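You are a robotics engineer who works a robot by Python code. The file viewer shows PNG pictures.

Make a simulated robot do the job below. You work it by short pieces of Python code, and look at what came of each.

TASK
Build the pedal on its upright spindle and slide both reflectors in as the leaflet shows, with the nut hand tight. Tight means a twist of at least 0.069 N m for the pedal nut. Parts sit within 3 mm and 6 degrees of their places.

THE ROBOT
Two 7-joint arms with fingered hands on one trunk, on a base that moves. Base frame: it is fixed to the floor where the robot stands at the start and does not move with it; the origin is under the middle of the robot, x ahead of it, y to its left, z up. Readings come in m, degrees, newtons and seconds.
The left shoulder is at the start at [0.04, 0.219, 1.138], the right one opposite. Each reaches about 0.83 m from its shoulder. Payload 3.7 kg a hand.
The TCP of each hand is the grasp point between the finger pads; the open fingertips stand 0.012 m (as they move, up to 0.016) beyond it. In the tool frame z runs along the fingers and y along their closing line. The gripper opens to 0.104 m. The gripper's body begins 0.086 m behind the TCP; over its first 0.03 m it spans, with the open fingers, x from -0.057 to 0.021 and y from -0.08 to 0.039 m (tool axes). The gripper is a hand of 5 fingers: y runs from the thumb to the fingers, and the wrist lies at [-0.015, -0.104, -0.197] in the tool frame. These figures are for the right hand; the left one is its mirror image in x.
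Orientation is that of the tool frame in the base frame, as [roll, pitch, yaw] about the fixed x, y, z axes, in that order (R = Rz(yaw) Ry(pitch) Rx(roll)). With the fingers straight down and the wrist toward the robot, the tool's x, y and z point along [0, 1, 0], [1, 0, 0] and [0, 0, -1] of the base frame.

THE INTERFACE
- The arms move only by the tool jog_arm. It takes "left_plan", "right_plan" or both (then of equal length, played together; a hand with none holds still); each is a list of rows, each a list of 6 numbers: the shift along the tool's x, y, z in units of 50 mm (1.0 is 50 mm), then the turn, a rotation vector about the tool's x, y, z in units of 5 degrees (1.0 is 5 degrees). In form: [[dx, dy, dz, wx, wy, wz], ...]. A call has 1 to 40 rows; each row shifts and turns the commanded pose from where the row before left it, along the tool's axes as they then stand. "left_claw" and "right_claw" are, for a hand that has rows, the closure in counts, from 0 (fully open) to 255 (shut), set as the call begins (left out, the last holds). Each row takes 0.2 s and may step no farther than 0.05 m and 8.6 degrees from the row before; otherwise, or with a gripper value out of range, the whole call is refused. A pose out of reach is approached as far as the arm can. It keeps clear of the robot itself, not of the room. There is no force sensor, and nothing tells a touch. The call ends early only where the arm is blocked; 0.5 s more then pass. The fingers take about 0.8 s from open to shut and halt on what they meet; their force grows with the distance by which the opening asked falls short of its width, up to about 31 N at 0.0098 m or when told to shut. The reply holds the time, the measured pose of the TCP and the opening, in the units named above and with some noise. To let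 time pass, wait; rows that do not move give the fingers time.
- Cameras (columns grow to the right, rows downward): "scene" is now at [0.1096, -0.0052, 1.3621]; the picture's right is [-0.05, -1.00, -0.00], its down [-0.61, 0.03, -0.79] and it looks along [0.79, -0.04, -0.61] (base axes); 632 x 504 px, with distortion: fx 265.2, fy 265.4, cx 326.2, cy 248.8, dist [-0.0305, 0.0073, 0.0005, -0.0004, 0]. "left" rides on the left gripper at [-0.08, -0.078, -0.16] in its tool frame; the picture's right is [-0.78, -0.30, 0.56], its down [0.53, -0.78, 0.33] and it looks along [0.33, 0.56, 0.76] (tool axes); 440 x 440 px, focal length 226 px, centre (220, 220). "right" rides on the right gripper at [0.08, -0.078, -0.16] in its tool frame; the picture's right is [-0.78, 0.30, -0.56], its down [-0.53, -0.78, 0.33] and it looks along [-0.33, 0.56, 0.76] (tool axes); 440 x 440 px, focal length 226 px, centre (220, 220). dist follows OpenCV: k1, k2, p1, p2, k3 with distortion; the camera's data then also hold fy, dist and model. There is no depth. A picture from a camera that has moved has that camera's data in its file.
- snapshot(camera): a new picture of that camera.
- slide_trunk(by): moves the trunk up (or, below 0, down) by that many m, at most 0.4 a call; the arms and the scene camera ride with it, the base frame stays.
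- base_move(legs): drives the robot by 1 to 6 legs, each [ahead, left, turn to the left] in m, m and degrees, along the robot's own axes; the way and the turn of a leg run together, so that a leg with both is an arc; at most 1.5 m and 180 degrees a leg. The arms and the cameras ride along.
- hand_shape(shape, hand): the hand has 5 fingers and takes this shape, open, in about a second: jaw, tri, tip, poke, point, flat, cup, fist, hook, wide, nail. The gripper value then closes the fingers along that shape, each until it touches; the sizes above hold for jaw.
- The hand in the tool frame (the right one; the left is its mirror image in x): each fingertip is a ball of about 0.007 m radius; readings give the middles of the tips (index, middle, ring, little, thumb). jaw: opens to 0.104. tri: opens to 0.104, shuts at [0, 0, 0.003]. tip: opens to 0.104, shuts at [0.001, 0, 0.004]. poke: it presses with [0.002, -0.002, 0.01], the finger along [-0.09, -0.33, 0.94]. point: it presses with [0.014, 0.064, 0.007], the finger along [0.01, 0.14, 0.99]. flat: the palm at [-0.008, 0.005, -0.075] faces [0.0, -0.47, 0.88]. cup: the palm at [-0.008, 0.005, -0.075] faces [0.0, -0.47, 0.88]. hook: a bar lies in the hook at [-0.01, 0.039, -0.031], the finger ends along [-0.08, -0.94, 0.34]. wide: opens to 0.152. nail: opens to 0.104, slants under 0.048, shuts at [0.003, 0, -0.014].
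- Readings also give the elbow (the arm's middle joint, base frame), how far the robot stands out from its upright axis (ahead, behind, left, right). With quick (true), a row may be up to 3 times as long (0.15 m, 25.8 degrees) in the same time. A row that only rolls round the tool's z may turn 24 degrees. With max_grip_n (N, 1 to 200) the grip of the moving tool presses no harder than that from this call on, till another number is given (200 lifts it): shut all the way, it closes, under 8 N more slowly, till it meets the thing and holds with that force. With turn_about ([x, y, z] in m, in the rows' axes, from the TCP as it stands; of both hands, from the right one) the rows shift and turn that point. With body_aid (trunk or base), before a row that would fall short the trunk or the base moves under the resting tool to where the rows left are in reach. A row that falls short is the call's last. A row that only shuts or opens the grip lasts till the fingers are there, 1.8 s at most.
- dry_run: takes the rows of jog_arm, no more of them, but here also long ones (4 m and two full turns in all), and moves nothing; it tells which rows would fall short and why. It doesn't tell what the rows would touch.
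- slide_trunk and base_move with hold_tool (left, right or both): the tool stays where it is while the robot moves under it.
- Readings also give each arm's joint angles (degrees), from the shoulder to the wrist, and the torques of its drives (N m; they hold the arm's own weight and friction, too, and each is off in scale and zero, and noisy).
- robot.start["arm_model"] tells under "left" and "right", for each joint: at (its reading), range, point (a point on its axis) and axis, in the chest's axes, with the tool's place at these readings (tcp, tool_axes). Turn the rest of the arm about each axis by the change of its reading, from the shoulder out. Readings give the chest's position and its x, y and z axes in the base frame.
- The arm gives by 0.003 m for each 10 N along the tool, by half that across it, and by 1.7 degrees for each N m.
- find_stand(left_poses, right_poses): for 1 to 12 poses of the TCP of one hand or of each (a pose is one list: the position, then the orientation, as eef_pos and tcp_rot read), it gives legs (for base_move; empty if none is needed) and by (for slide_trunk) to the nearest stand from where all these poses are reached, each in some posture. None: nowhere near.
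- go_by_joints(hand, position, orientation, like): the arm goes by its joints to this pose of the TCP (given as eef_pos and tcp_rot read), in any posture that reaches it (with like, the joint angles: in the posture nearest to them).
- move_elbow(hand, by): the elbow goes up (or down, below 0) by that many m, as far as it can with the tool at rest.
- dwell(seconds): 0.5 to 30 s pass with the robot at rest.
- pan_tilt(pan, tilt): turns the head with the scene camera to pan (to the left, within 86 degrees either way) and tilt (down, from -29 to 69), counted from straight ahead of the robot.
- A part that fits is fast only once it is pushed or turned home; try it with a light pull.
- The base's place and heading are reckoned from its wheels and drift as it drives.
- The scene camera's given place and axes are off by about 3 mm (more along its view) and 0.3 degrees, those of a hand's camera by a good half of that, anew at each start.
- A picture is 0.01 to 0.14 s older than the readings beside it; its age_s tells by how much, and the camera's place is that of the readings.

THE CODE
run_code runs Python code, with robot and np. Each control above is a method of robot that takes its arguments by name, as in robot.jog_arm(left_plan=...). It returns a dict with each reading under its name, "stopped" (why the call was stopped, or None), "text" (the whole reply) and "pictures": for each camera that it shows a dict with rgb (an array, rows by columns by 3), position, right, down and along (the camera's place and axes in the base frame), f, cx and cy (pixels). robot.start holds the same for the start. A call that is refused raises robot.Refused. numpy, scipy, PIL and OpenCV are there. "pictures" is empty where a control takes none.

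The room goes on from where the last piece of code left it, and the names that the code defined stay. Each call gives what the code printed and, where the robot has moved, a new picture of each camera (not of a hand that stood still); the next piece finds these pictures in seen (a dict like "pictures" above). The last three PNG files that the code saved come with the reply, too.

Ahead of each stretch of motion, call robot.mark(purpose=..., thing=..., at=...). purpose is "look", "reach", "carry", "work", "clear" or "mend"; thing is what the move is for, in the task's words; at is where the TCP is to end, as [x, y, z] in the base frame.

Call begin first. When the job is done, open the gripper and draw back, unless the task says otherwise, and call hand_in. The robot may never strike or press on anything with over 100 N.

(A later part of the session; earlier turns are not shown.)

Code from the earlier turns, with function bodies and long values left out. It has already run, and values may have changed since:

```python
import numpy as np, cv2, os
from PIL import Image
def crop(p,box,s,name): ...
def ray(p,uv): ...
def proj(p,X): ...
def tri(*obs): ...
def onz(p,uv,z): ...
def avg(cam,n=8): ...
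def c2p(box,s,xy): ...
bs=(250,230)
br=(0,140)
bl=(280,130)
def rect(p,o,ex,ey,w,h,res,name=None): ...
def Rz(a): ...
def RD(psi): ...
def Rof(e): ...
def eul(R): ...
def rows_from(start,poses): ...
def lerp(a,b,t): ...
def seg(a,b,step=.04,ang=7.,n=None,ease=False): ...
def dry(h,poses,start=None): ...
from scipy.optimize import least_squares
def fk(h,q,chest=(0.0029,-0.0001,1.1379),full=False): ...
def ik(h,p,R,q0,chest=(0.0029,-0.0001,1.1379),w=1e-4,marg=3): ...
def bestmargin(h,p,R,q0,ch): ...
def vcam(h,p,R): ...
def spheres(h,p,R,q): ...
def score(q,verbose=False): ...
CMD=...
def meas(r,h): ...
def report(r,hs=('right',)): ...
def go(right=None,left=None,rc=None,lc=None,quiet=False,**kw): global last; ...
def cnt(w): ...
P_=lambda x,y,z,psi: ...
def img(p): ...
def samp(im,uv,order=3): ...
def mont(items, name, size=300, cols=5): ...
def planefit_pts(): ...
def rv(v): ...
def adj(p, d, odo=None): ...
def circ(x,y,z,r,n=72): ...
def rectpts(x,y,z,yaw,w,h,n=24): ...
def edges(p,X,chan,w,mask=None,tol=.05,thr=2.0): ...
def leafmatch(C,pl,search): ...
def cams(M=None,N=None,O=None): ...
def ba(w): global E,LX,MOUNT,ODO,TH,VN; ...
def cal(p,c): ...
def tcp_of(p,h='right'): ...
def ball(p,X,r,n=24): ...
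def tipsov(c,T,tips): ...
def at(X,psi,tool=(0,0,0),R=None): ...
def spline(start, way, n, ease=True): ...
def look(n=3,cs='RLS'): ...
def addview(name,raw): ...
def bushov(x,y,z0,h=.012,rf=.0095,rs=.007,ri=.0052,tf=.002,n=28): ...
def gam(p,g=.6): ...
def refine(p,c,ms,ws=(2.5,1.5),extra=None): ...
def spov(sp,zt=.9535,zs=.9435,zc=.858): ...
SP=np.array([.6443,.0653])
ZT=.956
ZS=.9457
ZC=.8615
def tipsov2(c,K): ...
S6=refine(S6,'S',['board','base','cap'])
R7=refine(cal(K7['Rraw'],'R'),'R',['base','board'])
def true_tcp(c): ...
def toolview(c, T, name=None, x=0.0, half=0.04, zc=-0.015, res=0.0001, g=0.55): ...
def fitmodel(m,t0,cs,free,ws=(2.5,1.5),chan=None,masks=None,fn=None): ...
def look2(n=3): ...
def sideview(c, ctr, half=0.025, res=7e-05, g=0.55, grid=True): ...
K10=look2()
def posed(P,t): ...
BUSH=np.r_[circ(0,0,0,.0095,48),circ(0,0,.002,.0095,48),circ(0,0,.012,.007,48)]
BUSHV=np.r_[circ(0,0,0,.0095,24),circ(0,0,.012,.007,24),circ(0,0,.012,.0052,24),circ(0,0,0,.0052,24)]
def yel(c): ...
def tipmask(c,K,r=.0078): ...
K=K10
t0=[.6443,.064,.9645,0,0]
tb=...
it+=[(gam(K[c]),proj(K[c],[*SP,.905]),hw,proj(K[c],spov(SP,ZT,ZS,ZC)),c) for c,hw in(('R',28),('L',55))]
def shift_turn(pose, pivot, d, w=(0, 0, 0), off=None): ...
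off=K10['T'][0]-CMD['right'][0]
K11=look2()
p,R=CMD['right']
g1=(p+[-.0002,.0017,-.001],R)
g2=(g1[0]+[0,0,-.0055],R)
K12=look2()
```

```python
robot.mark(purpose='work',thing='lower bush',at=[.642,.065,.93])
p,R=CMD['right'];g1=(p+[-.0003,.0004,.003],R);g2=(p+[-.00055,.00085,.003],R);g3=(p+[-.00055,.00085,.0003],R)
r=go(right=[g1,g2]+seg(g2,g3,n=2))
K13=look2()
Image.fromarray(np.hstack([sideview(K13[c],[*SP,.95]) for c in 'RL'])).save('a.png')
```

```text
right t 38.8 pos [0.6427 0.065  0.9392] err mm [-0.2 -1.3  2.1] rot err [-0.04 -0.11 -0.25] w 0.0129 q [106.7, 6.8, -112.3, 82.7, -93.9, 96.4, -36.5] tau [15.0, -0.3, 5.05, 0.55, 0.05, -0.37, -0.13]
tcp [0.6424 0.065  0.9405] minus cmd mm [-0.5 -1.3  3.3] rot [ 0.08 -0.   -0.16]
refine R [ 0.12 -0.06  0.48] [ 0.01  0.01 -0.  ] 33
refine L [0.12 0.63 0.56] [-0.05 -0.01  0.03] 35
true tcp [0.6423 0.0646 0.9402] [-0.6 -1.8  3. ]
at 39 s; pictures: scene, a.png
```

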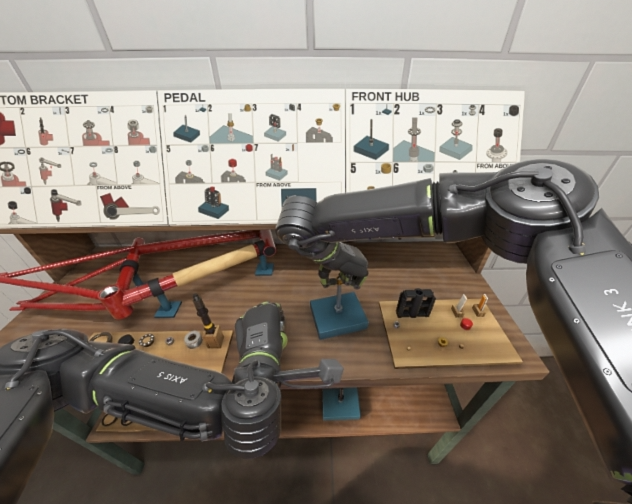

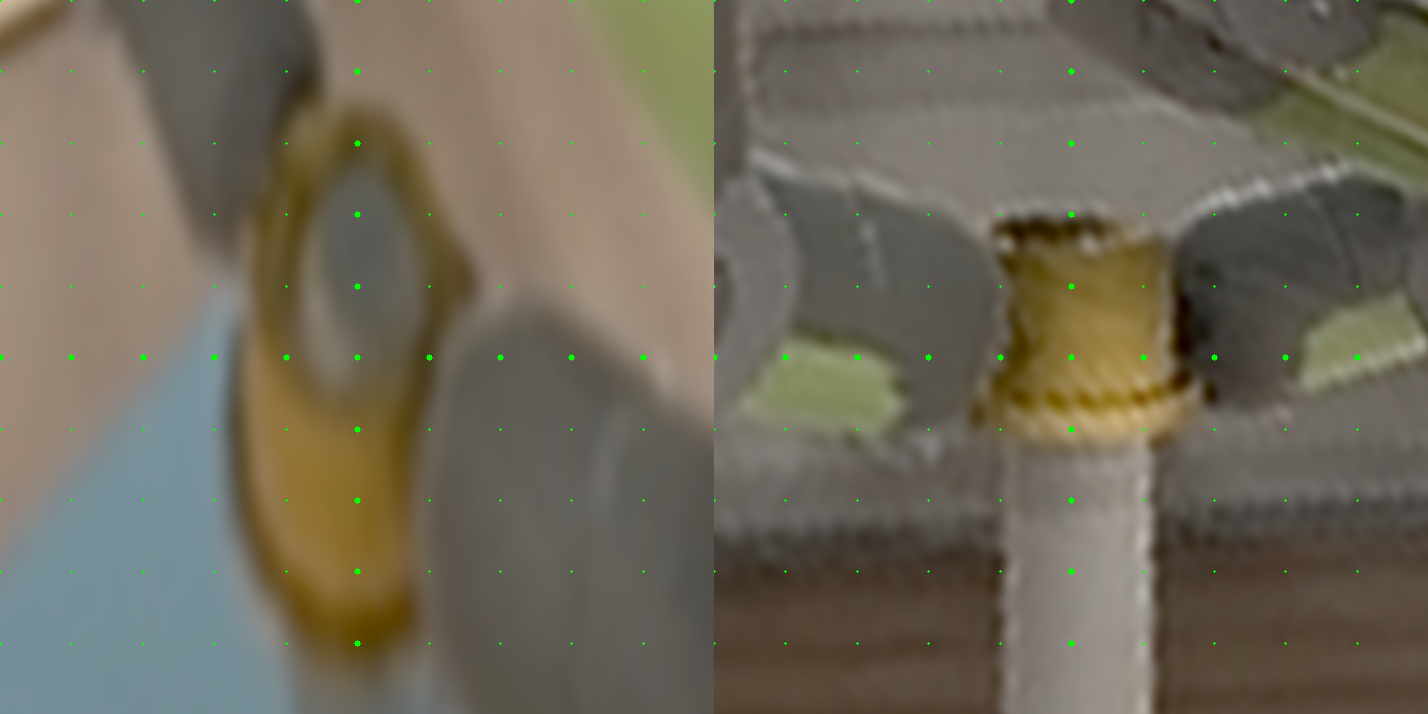

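```python
p,R=CMD['right'];c0=p+[-.00055,.0008,.0016]
ps=[(p+[-.0002,.0003,.002],R),(c0,R)]+[(c0+[.0005*np.cos(a),.0005*np.sin(a),0],R) for a in np.radians([125,215,305,35,125])]+[(c0+[0,0,-.001],R)]
r=go(right=ps)
K14=look2()
Image.fromarray(np.hstack([sideview(K14[c],[*SP,.95]) for c in 'RL'])).save('a.png')
```

```text
right t 40.4 pos [0.641  0.0664 0.9398] err mm [-1.3 -0.7  2.1] rot err [ 0.05 -0.08 -0.34] w 0.0136 q [106.8, 6.7, -112.2, 82.8, -93.7, 96.6, -36.2] tau [16.15, -0.72, 5.43, 0.72, 0.09, -0.43, -0.13]
tcp [0.6413 0.0657 0.9407] minus cmd mm [-1.  -1.4  3. ] rot [ 0.07  0.06 -0.27]
refine R [ 0.03 -0.16  0.46] [ 0.02  0.01 -0.  ] 33
refine L [0.16 0.63 0.5 ] [-0.05 -0.01  0.03] 35
true tcp [0.6414 0.0653 0.9404] [-0.9 -1.8  2.7]
at 40 s; pictures: scene, a.png
```

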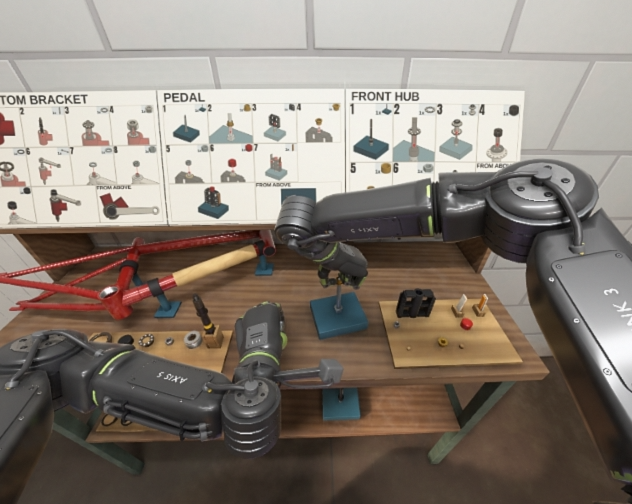

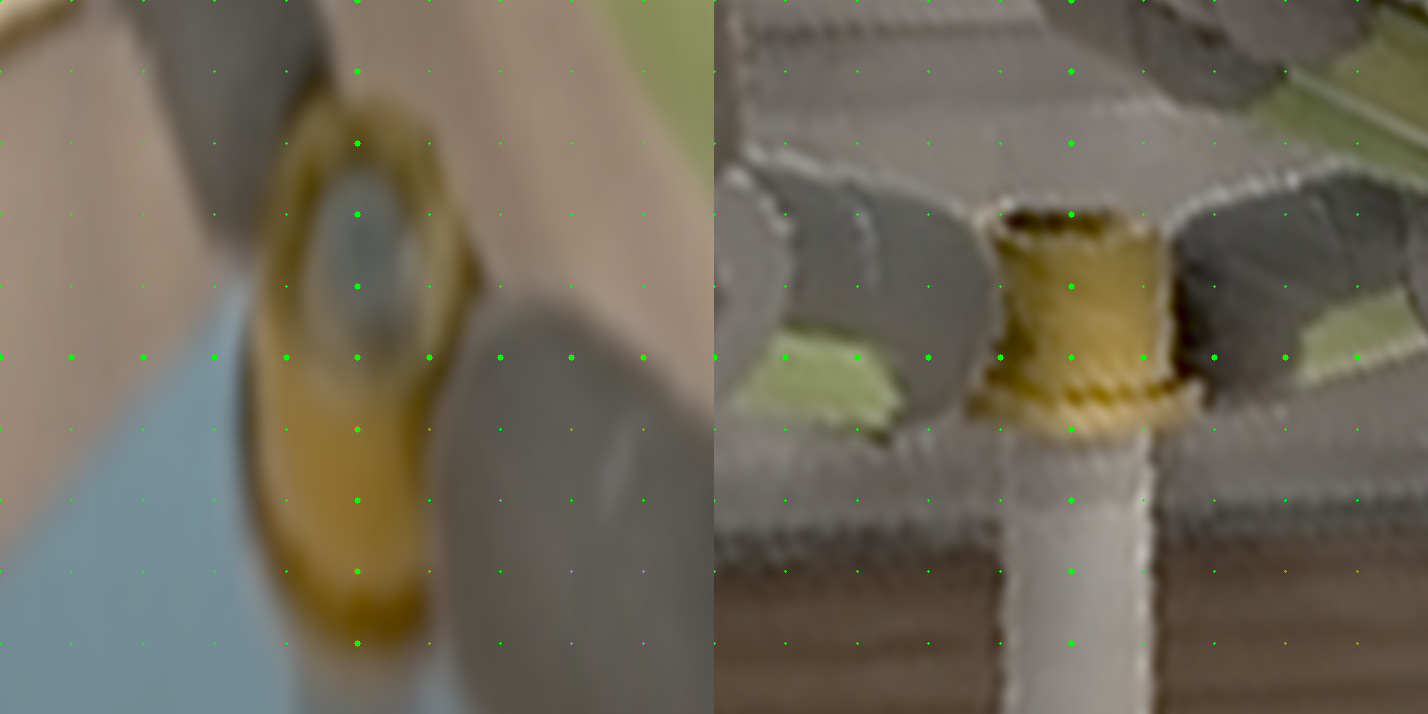

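```python
p,R=CMD['right']
r=go(right=[(p+[0,0,.002],R),(p+[0,0,.0025],R),(p+[0,0,.0025],R)],rc=200)
K15=look2()
Image.fromarray(np.hstack([sideview(K15[c],[*SP,.95]) for c in 'RL'])).save('a.png')
crop(gam(K15['L']),(295,90,440,260),6,'b.png')
```

```text
right t 41.5 pos [0.6412 0.0663 0.941 ] err mm [-1.1 -0.8  0.8] rot err [ 0.11  0.05 -0.13] w 0.0216 q [106.8, 6.6, -112.1, 82.8, -93.6, 96.6, -36.4] tau [17.52, 1.77, 4.89, 0.26, -0.53, 0.46, -0.05]
tcp [0.64   0.0685 0.9404] minus cmd mm [-2.3  1.4  0.1] rot [ 0.2   0.11 -0.07]
refine R [ 0.3  -1.01  0.4 ] [0.07 0.02 0.01] 33
refine L [0.19 0.62 0.05] [-0.04  0.01  0.02] 33
true tcp [0.6406 0.0673 0.9406] [-1.7  0.2  0.3]
at 41 s; pictures: scene, right, a.png, b.png
```

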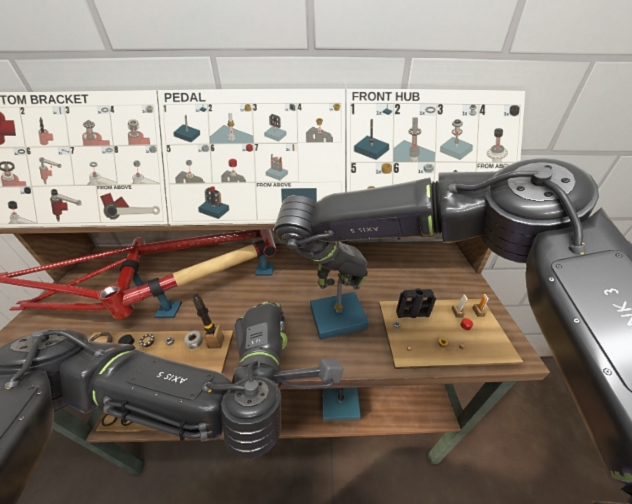

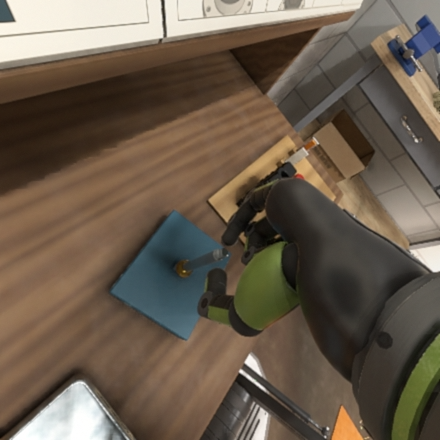

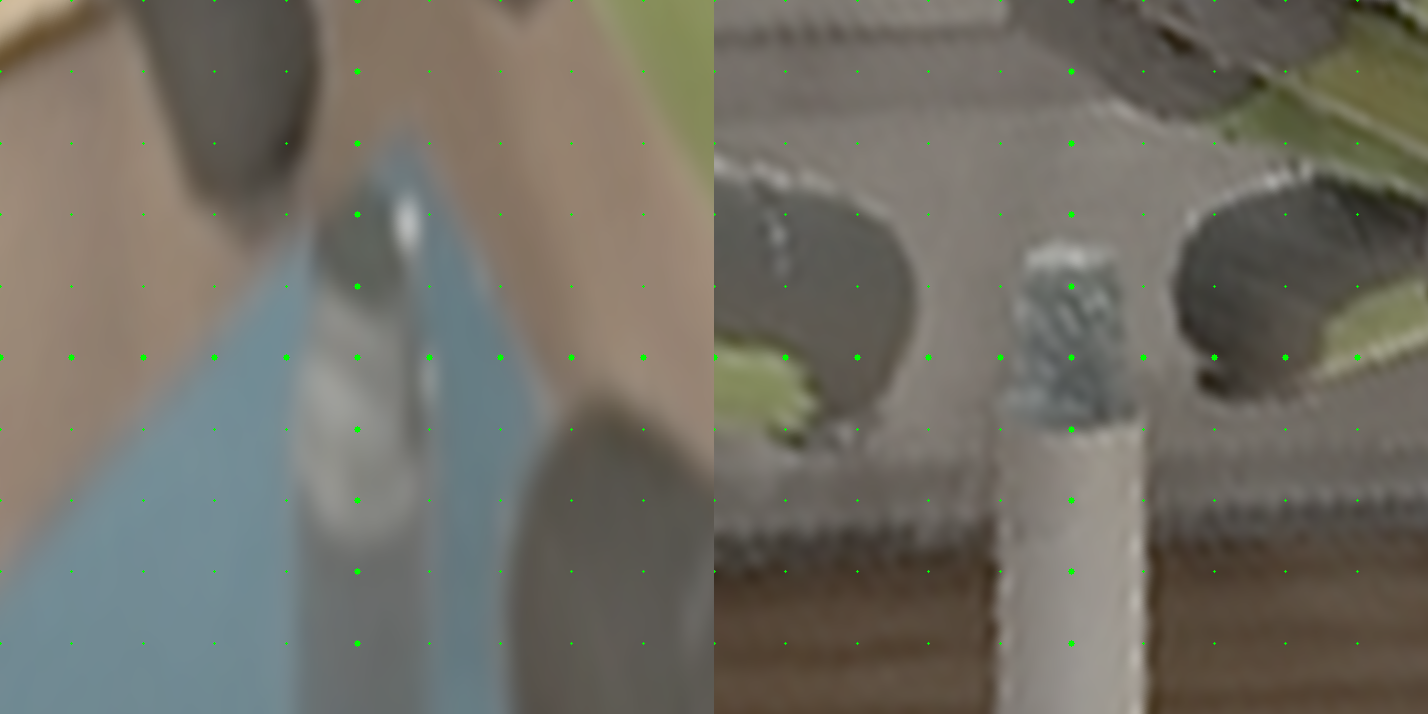

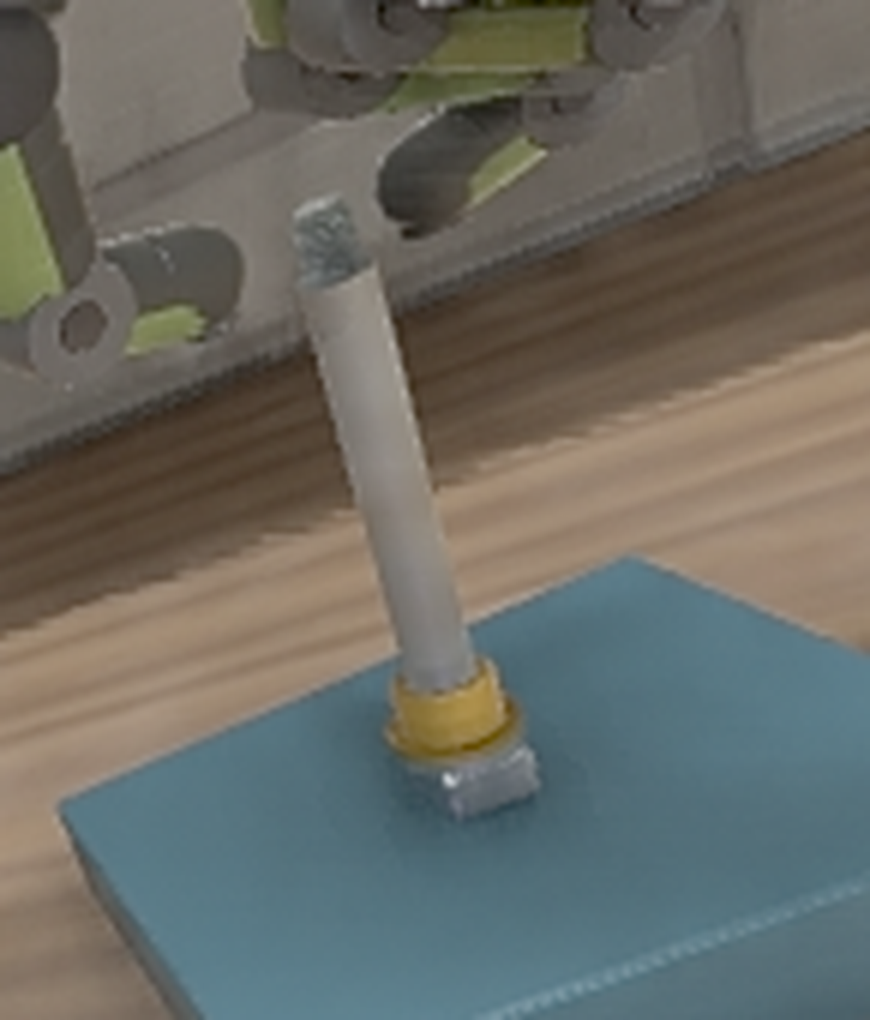

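```python
C=cams()
def topview(c,ctr,hx=.03,hy=.055,res=.00015,g=.5,grid=.01):
    im=rect(gam(c,g),np.array(ctr)+[hx,hy,0],np.array([0,-1.,0]),np.array([-1.,0,0]),2*hy,2*hx,res).copy()
    for a in np.arange(-np.floor(hy/grid+1e-6),hy/grid)*grid:
        for b in np.arange(-np.floor(hx/grid+1e-6),hx/grid)*grid: cv2.circle(im,(int(round((a+hy)/res)),int(round((b+hx)/res))),2 if abs(a)<1e-6 or abs(b)<1e-6 else 1,(0,255,0),-1)
    return im
print(tri((C['S0'],c2p(bs,7,(770,210))),(C['R0'],c2p(br,7,(513,235))),(C['L0'],c2p(bl,8,(1238,58))),(C['S1'],c2p((295,265),6,(743,160)))))
BC=np.array([.641,-.121,.9095])
ims=[topview(c,BC) for c in (C['R0'],C['R1'],C['R2'],C['L0'],S6,R7)]
Image.fromarray(np.vstack([np.hstack(ims[i:i+2]) for i in (0,2,4)])).save('a.png')
```

```text
(array([ 0.6413, -0.121 ,  0.908 ]), [0.4, 0.2, 0.4, 0.2])
at 41 s; pictures: a.png
```

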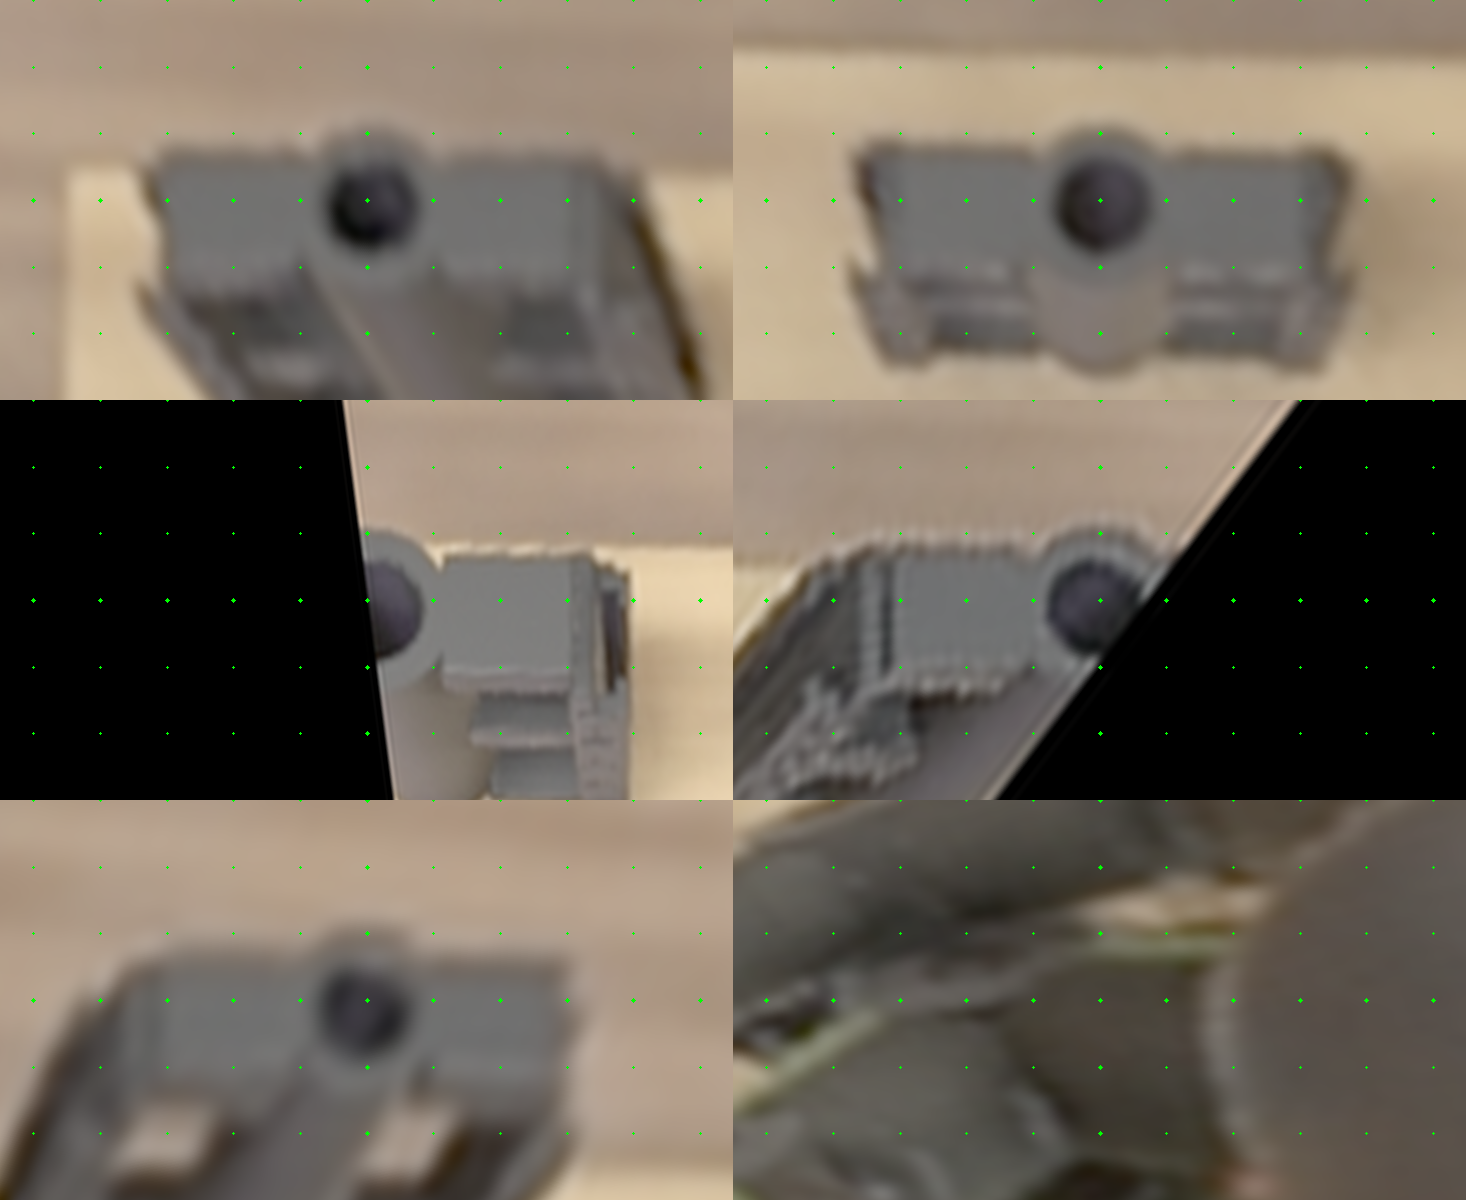

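```python
BC=np.array([.6408,-.1212,.908])
robot.mark(purpose='reach',thing='pedal body',at=[.639,-.121,.892])
OFF=np.array([-.0013,0,.0005]);p,R=CMD['right']
r=go(right=spline(CMD['right'],[(p+[0,0,.028],R),at([.642,.0,.985],-45),at([.639,-.118,.955],-1)],14))
r=robot.hand_shape(shape='tri',hand='right');last=r
TRI=np.array([-.0003,.0012,0])
r=go(right=seg(CMD['right'],at(BC+[0,0,.014],-.9,TRI),n=4,ease=True),rc=cnt(.045))
K16=look(3,'R');R16=refine(K16['R'],'R',['board','cap']);T16=true_tcp(R16);print(T16[0],(T16[0]-CMD['right'][0])*1000)
Image.fromarray(topview(R16,BC,res=.0001)).save('a.png')
```

```text
right t 45.3 pos [ 0.6397 -0.1169  0.9552] err mm [-0.6  1.1  0.7] rot err [-0.2  0.  -0.1] w 0.0216 q [115.9, 53.8, -119.8, 111.9, -114.1, 58.5, -112.1] tau [13.73, -3.05, 6.36, 0.34, -0.68, -0.32, 0.03]
right t 47.7 pos [ 0.6414 -0.1188  0.9236] err mm [0.5 2.1 2.1] rot err [-0.3  0.1  0.1] w 0.0481 q [111.7, 53.9, -120.8, 111.5, -119.0, 55.5, -110.0] tau [14.09, -2.16, 5.92, 1.31, -0.68, -0.31, 0.07]
tcp [ 0.6404 -0.1215  0.9235] minus cmd mm [-0.5 -0.6  2. ] rot [-0.19  0.03  0.05]
refine R [-1.45 -0.57 -0.3 ] [ 0.04 -0.11  0.02] 94
[ 0.6403 -0.1196  0.9229] [-0.6264  1.2938  1.4393]
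at 48 s; pictures: scene, right, a.png
```

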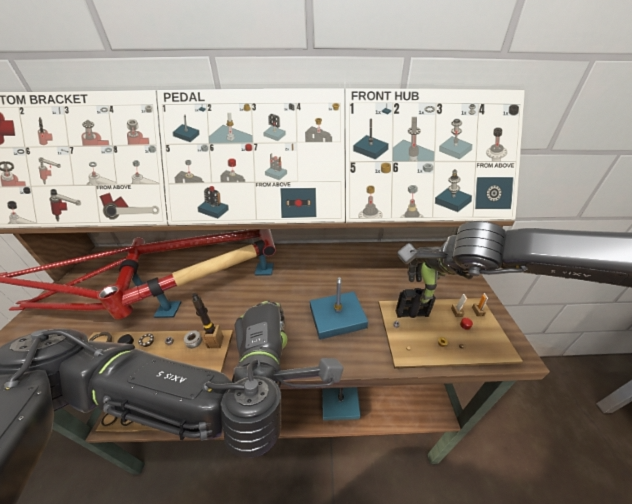

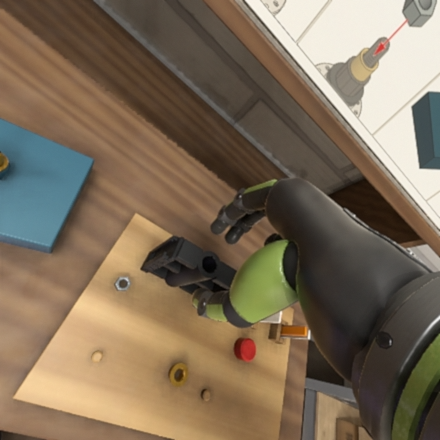

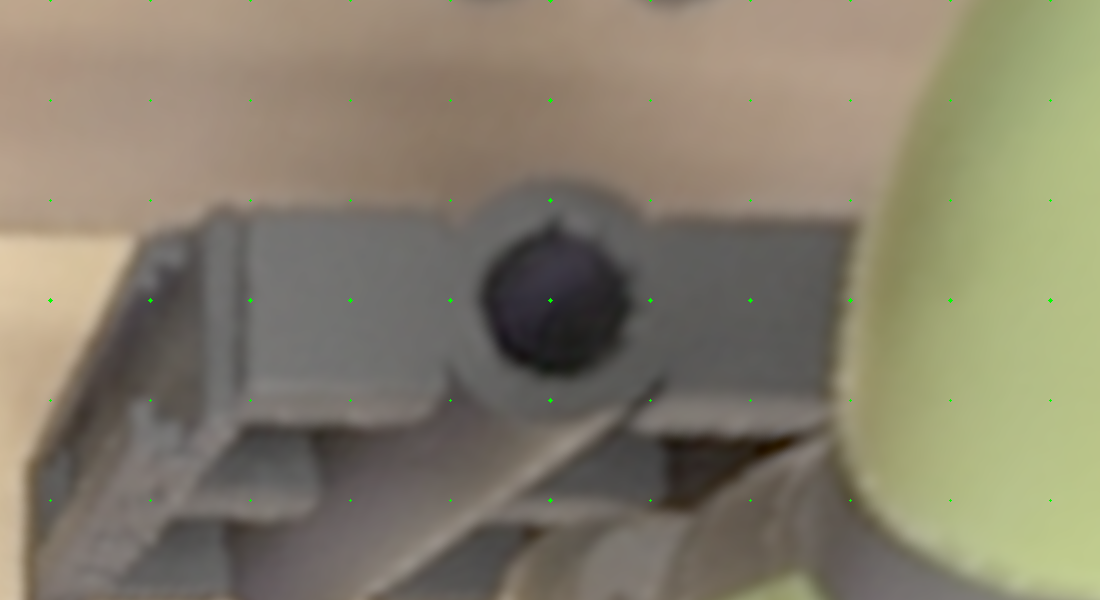

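```python
BC=np.array([.6408,-.1216,.908]);OFF=np.array([-.0006,.0013,.0014])
g=at(BC+[0,0,-.016],-.9,(-.0003,.0013,0))
r=go(right=seg(CMD['right'],g,n=4,ease=True),rc=cnt(.038))
r=go(right=[g],rc=255,max_grip_n=15)
r=robot.dwell(seconds=.5);last=r;print(r['clock'],r['right_gripper_width'],r['right_fingertips'],r['right_joint torques'])
K17=look(2,'R');R17=refine(K17['R'],'R',['board','cap']);T17=true_tcp(R17);print(T17[0],(T17[0]-CMD['right'][0])*1000)
Image.fromarray(topview(R17,BC,res=.0001)).save('a.png');crop(gam(R17,.5),(130,190,290,330),7,'b.png')
```

```text
right t 48.9 pos [ 0.6377 -0.1213  0.8926] err mm [-2.4  1.3  2. ] rot err [-0.2  0.   0.1] w 0.039 q [108.4, 53.5, -122.9, 111.4, -124.3, 52.9, -106.2] tau [13.87, -2.18, 6.14, 1.24, -0.6, -0.3, -0.03]
right t 50.6 pos [ 0.6379 -0.1211  0.8926] err mm [-2.2  1.5  2. ] rot err [-0.2  0.   0.1] w 0.0166 q [108.4, 53.5, -122.9, 111.4, -124.4, 52.9, -106.1] tau [14.06, -1.5, 5.81, 1.95, -0.56, -0.21, -0.03]
51.1 0.0164 [[0.0086, 0.0157, 0.004], [-0.01, 0.0154, 0.0042], [-0.0252, -0.0073, -0.0632], [-0.0357, -0.0084, -0.0673], [0.0005, -0.0164, 0.0027]] [14.45, -1.57, 6.12, 1.47, -0.57, -0.19, -0.05]
tcp [ 0.6384 -0.1203  0.892 ] minus cmd mm [-1.7  2.3  1.4] rot [-0.18  0.03  0.13]
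refine R [ 0.14  0.36 -0.34] [-0.01 -0.02 -0.01] 88
[ 0.638  -0.1205  0.8922] [-2.1495  2.0874  1.5906]
at 51 s; pictures: scene, right, a.png, b.png
```

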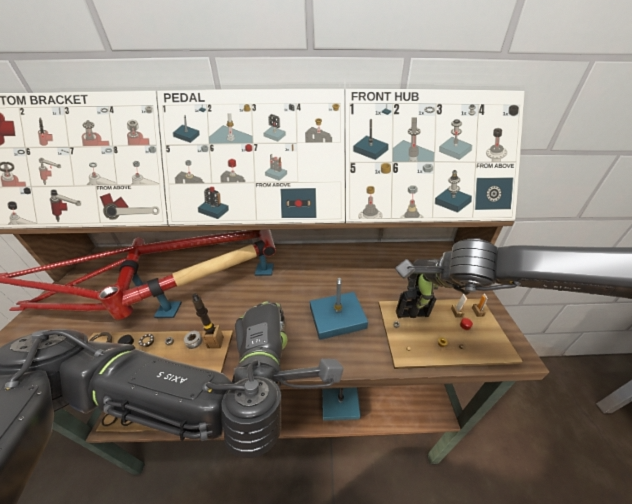

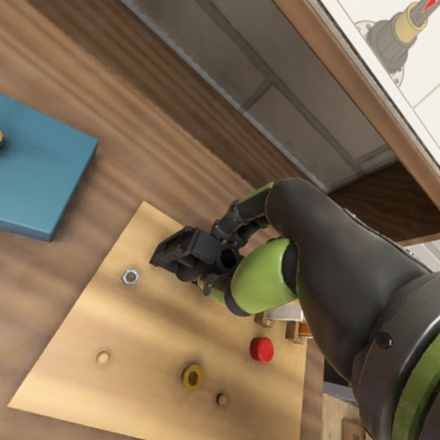

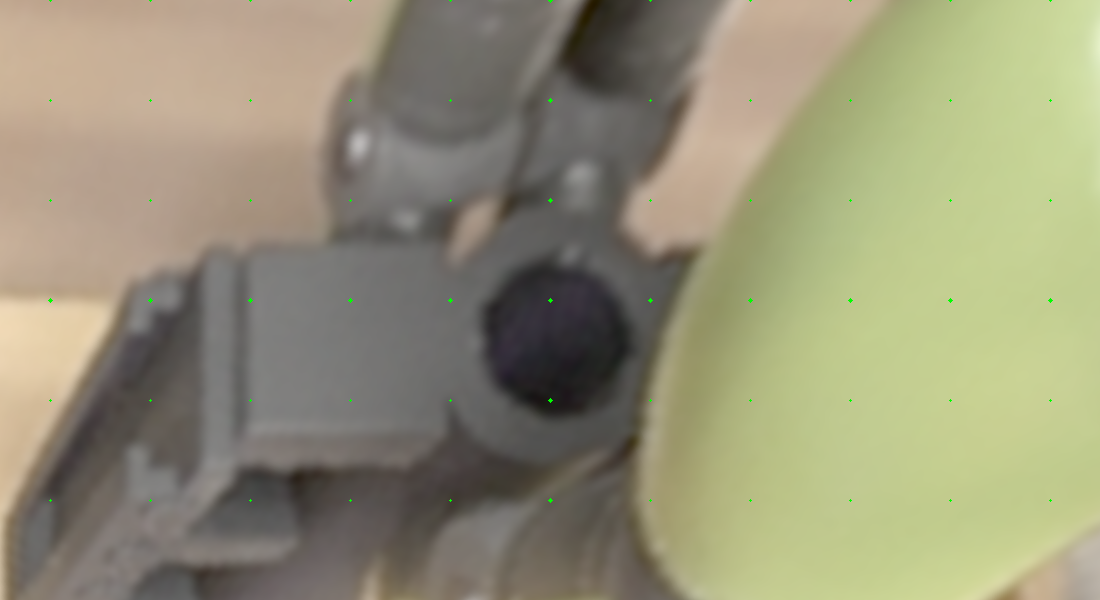

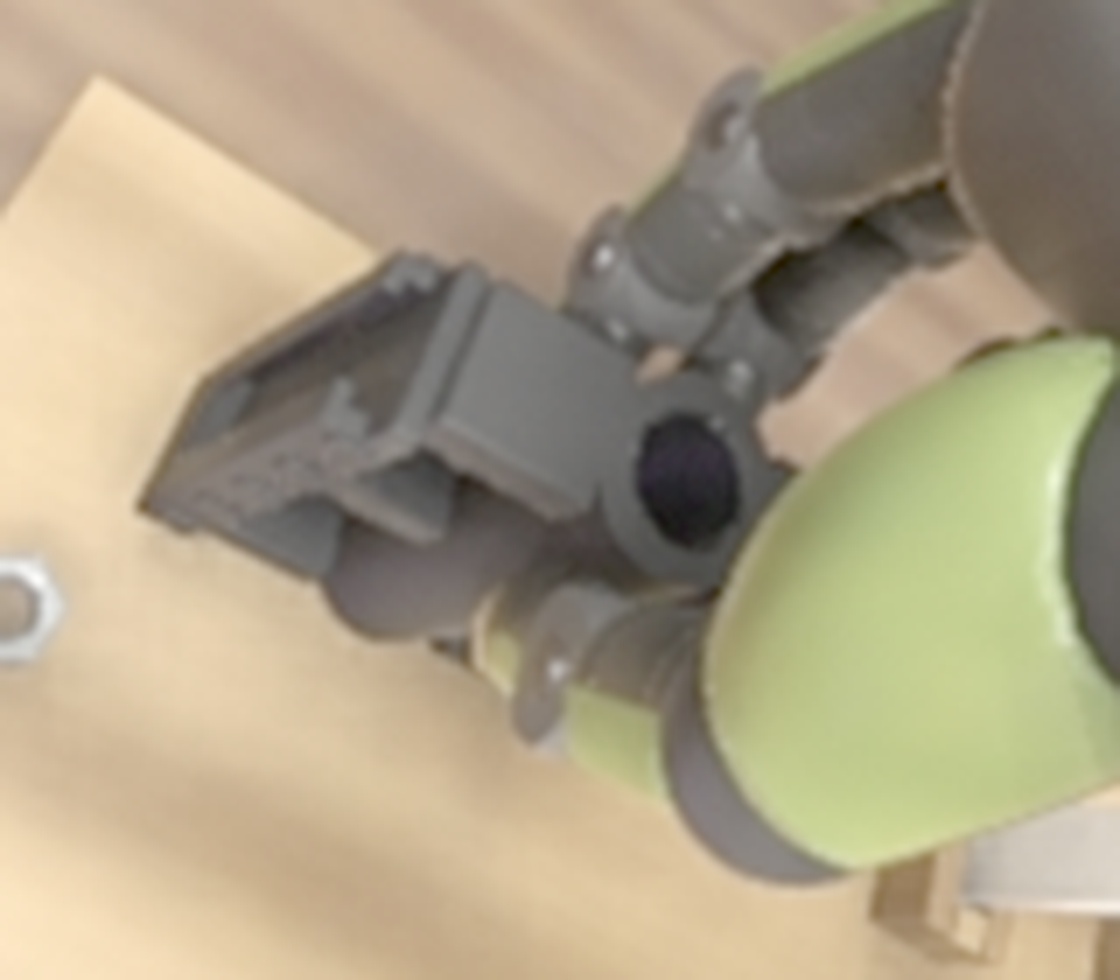

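```python
robot.mark(purpose='carry',thing='pedal body',at=[.644,.065,1.03])
p,R=CMD['right']
r=go(right=[(p+[0,0,z],R) for z in (.005,.014,.025,.035)])
a=robot.snapshot(camera='right')['pictures']['right']
it=[(gam(k,.5),(200,258),60,None,'') for k in (K17['Rraw'],a)]
mont(it,'a.png',700,2)
```

```text
right t 52.3 pos [ 0.6392 -0.1211  0.9272] err mm [-0.9  1.5  1.6] rot err [-0.2  0.   0.2] w 0.0163 q [112.5, 54.3, -121.1, 112.0, -118.5, 55.8, -110.3] tau [14.37, -2.77, 6.53, 0.53, -0.58, -0.3, -0.1]
at 52 s; pictures: scene, right, a.png
```

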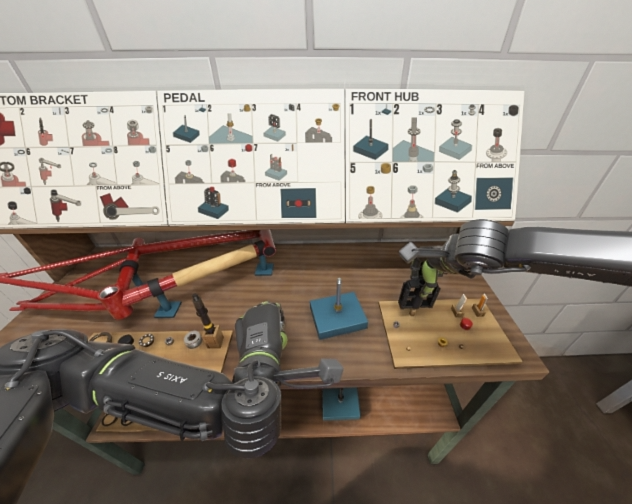

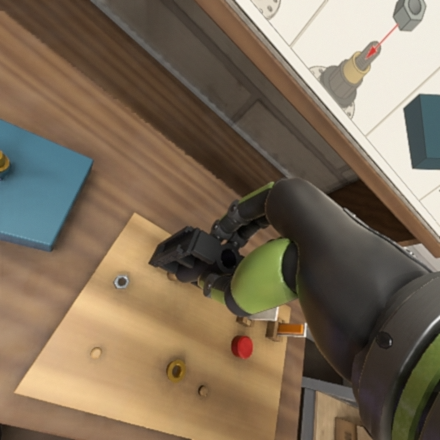

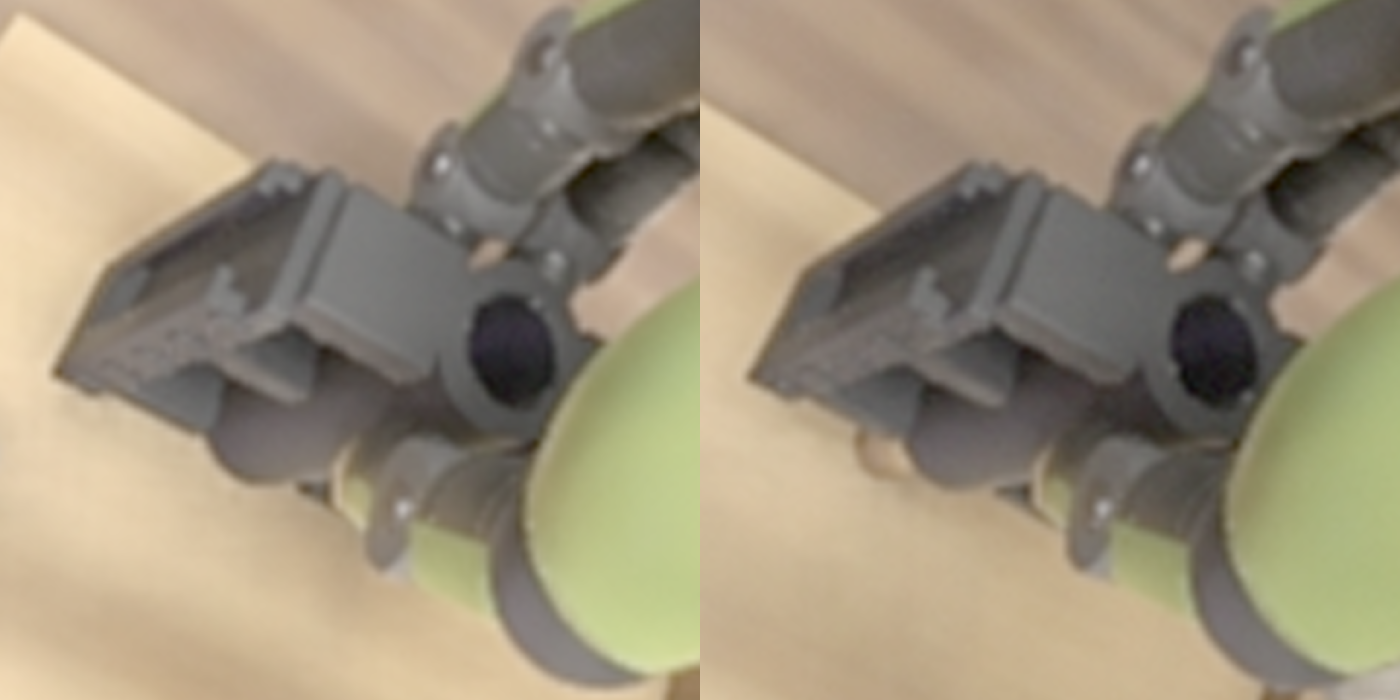

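```python
def align(a):
    a=np.array(a,float);a/=np.linalg.norm(a);w=np.cross(a,[0,0,1]);return rv(w/np.linalg.norm(w)*np.arcsin(np.linalg.norm(w)))
BB_=np.array([-.0011,.0023,.0639]);RBo=RD(12.3)@align([.007,.04,1]);print(RBo@[.007,.04,1])
OFF=np.array([-.001,-.0005,0])
r=go(right=spline(CMD['right'],[at([.641,-.10,.935],2,BB_),at([.643,-.03,.975],7,BB_),at([*(SP+[0,-.012]),.977],0,BB_,RBo),at([*SP,.965],0,BB_,RBo)],13))
K18=look2()
Image.fromarray(sideview(K18['L'],[*SP,.965],half=.05,res=.0001)).save('a.png')
crop(gam(K18['R'],.5),(110,190,290,330),7,'b.png')
```

```text
[ 0.      0.     -1.0008]
right t 55.9 pos [0.6429 0.0669 1.0291] err mm [-2.3 -0.5  0.2] rot err [ 0.17  0.15 -0.01] w 0.0163 q [119.0, 26.9, -109.7, 100.0, -97.0, 62.7, -115.6] tau [16.35, 0.49, 5.74, -0.31, -0.76, -0.5, -0.09]
tcp [0.6418 0.0673 1.0301] minus cmd mm [-3.4 -0.1  1.1] rot [0.08 0.21 0.06]
refine R [-0.18 -0.81  0.28] [ 0.07 -0.01  0.03] 37
refine L [ 0.66  0.79 -0.45] [-0.05  0.05  0.02] 33
true tcp [0.6425 0.0681 1.03  ] [-2.7  0.7  1.1]
at 56 s; pictures: scene, right, a.png, b.png
```

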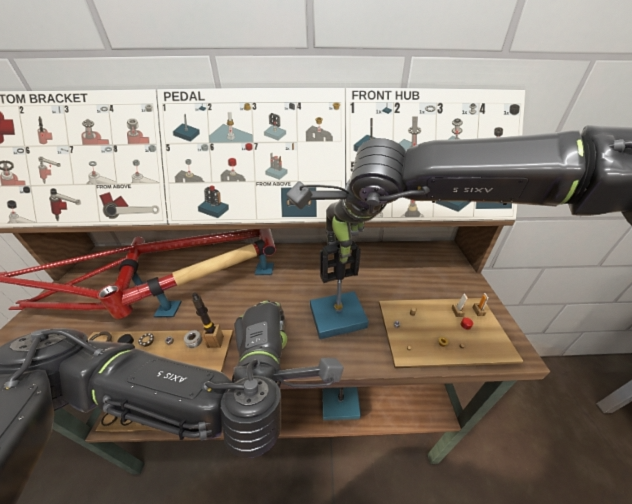

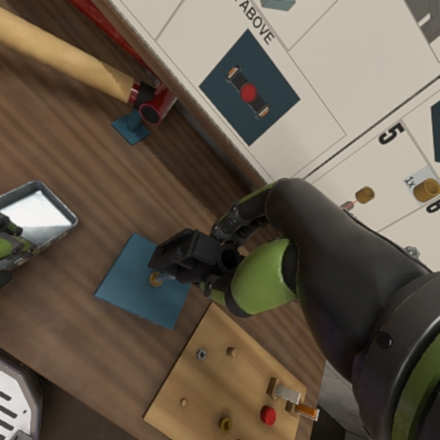

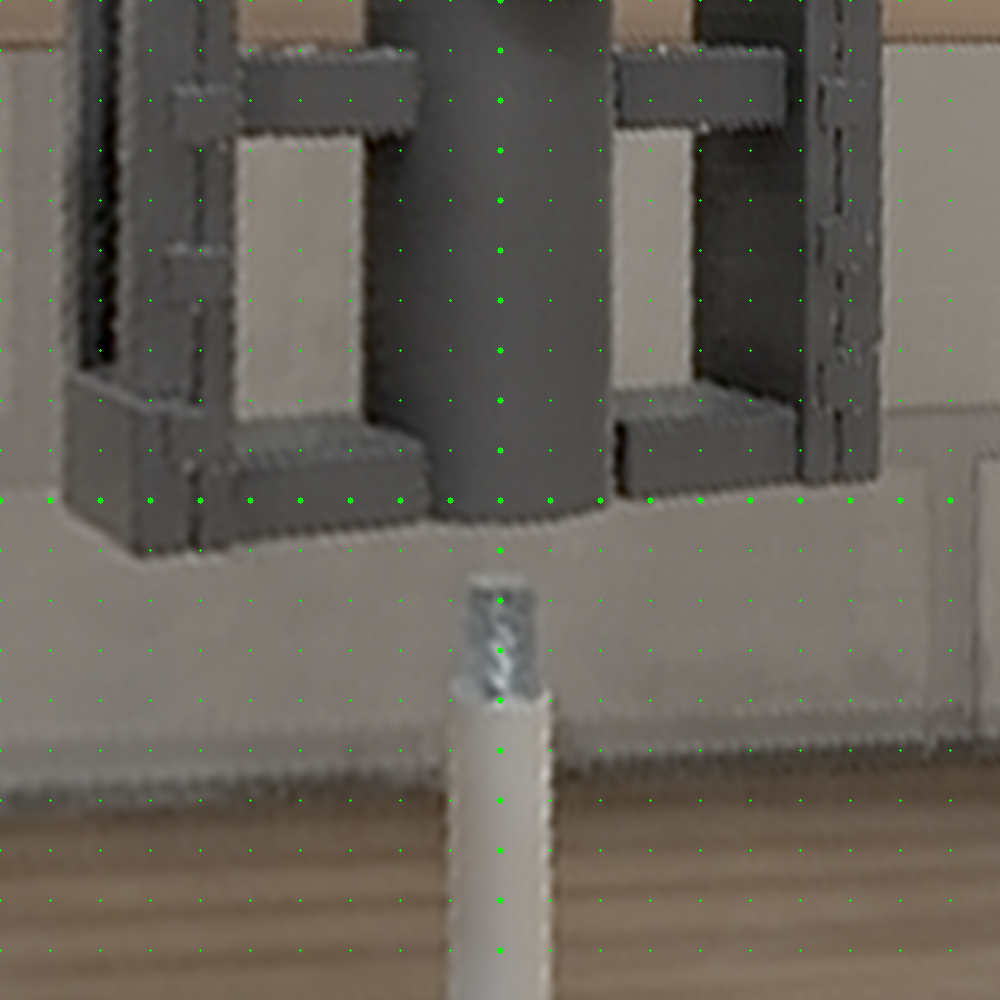

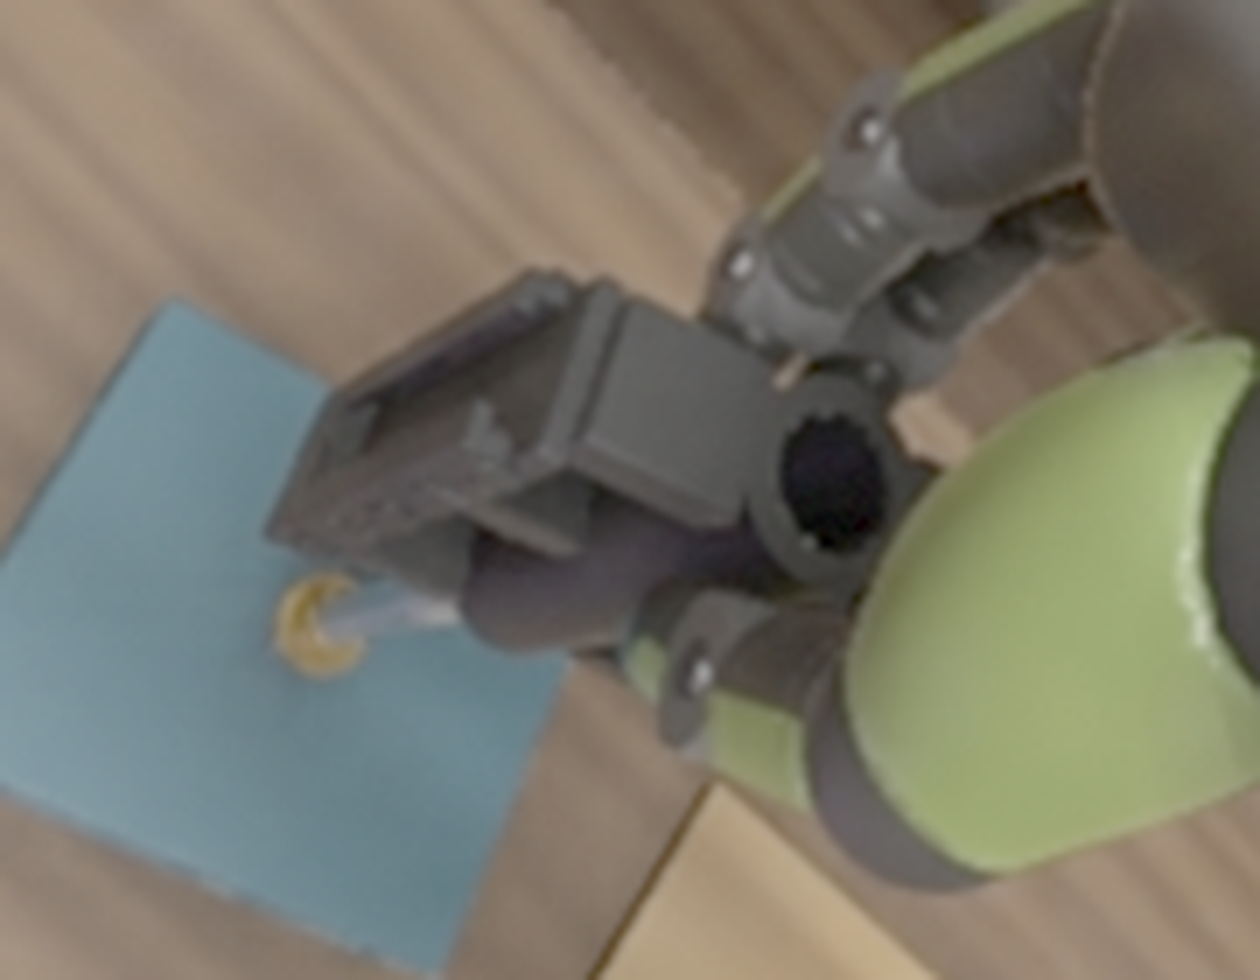

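```python
def sv2p(c,ctr,xy,half,res):
    d=np.array(ctr)-c['position'];d[2]=0;d/=np.linalg.norm(d);e1=np.cross(d,[0,0,1])
    return proj(c,np.array(ctr)+e1*(xy[0]*res-half)+np.array([0,0,-1.])*(xy[1]*res-half))
def bodyR(t): return rv([t[3],t[4],0])@rv([0,0,t[5]])
def bp(t,P): return np.atleast_2d(P)@bodyR(t).T+t[:3]   # P: (fwd, left, up)
def linedist(c,uv,X0,ax):
    o,d=ray(c,uv);n=np.cross(d,ax);n/=np.linalg.norm(n);return abs((X0-o)@n)
K=K18;Lp=lambda xy:sv2p(K['L'],[*SP,.965],xy,.05,.0001);Rp=lambda xy:c2p((110,190),7,xy)
def f(x):
    t=x[:6];a,b=x[6:8];r=[]
    for c,uv,P in [(K['L'],Lp((140,558)),(-b,a,0)),(K['L'],Lp((65,508)),(b,a,0)),(K['L'],Lp((878,479)),(-b,-a,0)),(K['R'],Rp((268,538)),(-b,a,0)),(K['R'],Rp((832,483)),(0,0,.08))]:
        r+=list(proj(c,bp(t,P))-uv)
    for c,uv in [(K['L'],Lp((365,200))),(K['L'],Lp((365,400))),(K['L'],Lp((612,200))),(K['L'],Lp((610,480))),(K['L'],Lp((368,20))),(K['L'],Lp((613,20)))]:
        r.append((linedist(c,uv,t[:3],bodyR(t)[:,2])-x[8])*1400)
    cc=proj(K['R'],bp(t,circ(0,0,0,x[8],720)))
    for xy in [(463,595),(480,632),(515,649)]: r.append(np.linalg.norm(cc-Rp(xy),axis=1).min())
    return np.array(r)
s=least_squares(f,[*SP,.965,0,0,.21,.04,.0095,.012],x_scale=1e-3);x=s.x;print(s.fun.round(2))
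print((x[:2]-SP)*1000,x[2],np.degrees(x[3:6]),x[6:]*1000)
TB18=x[:6].copy()
Image.fromarray(sideview(K18['R'],[*SP,.965],half=.05,res=.0001)).save('a.png')
```

```text
[ 0.6   0.05  0.14 -0.32 -0.09 -0.2  -0.77 -0.56  0.05 -0.19  0.23 -0.06
 -0.06  0.04  0.09 -0.16  0.8   0.27  0.37]
[-2.6733  1.8348] 0.9665955356263871 [ 0.6783  0.4776 17.0812] [39.098  11.3378 12.1273]
at 56 s; pictures: a.png
```

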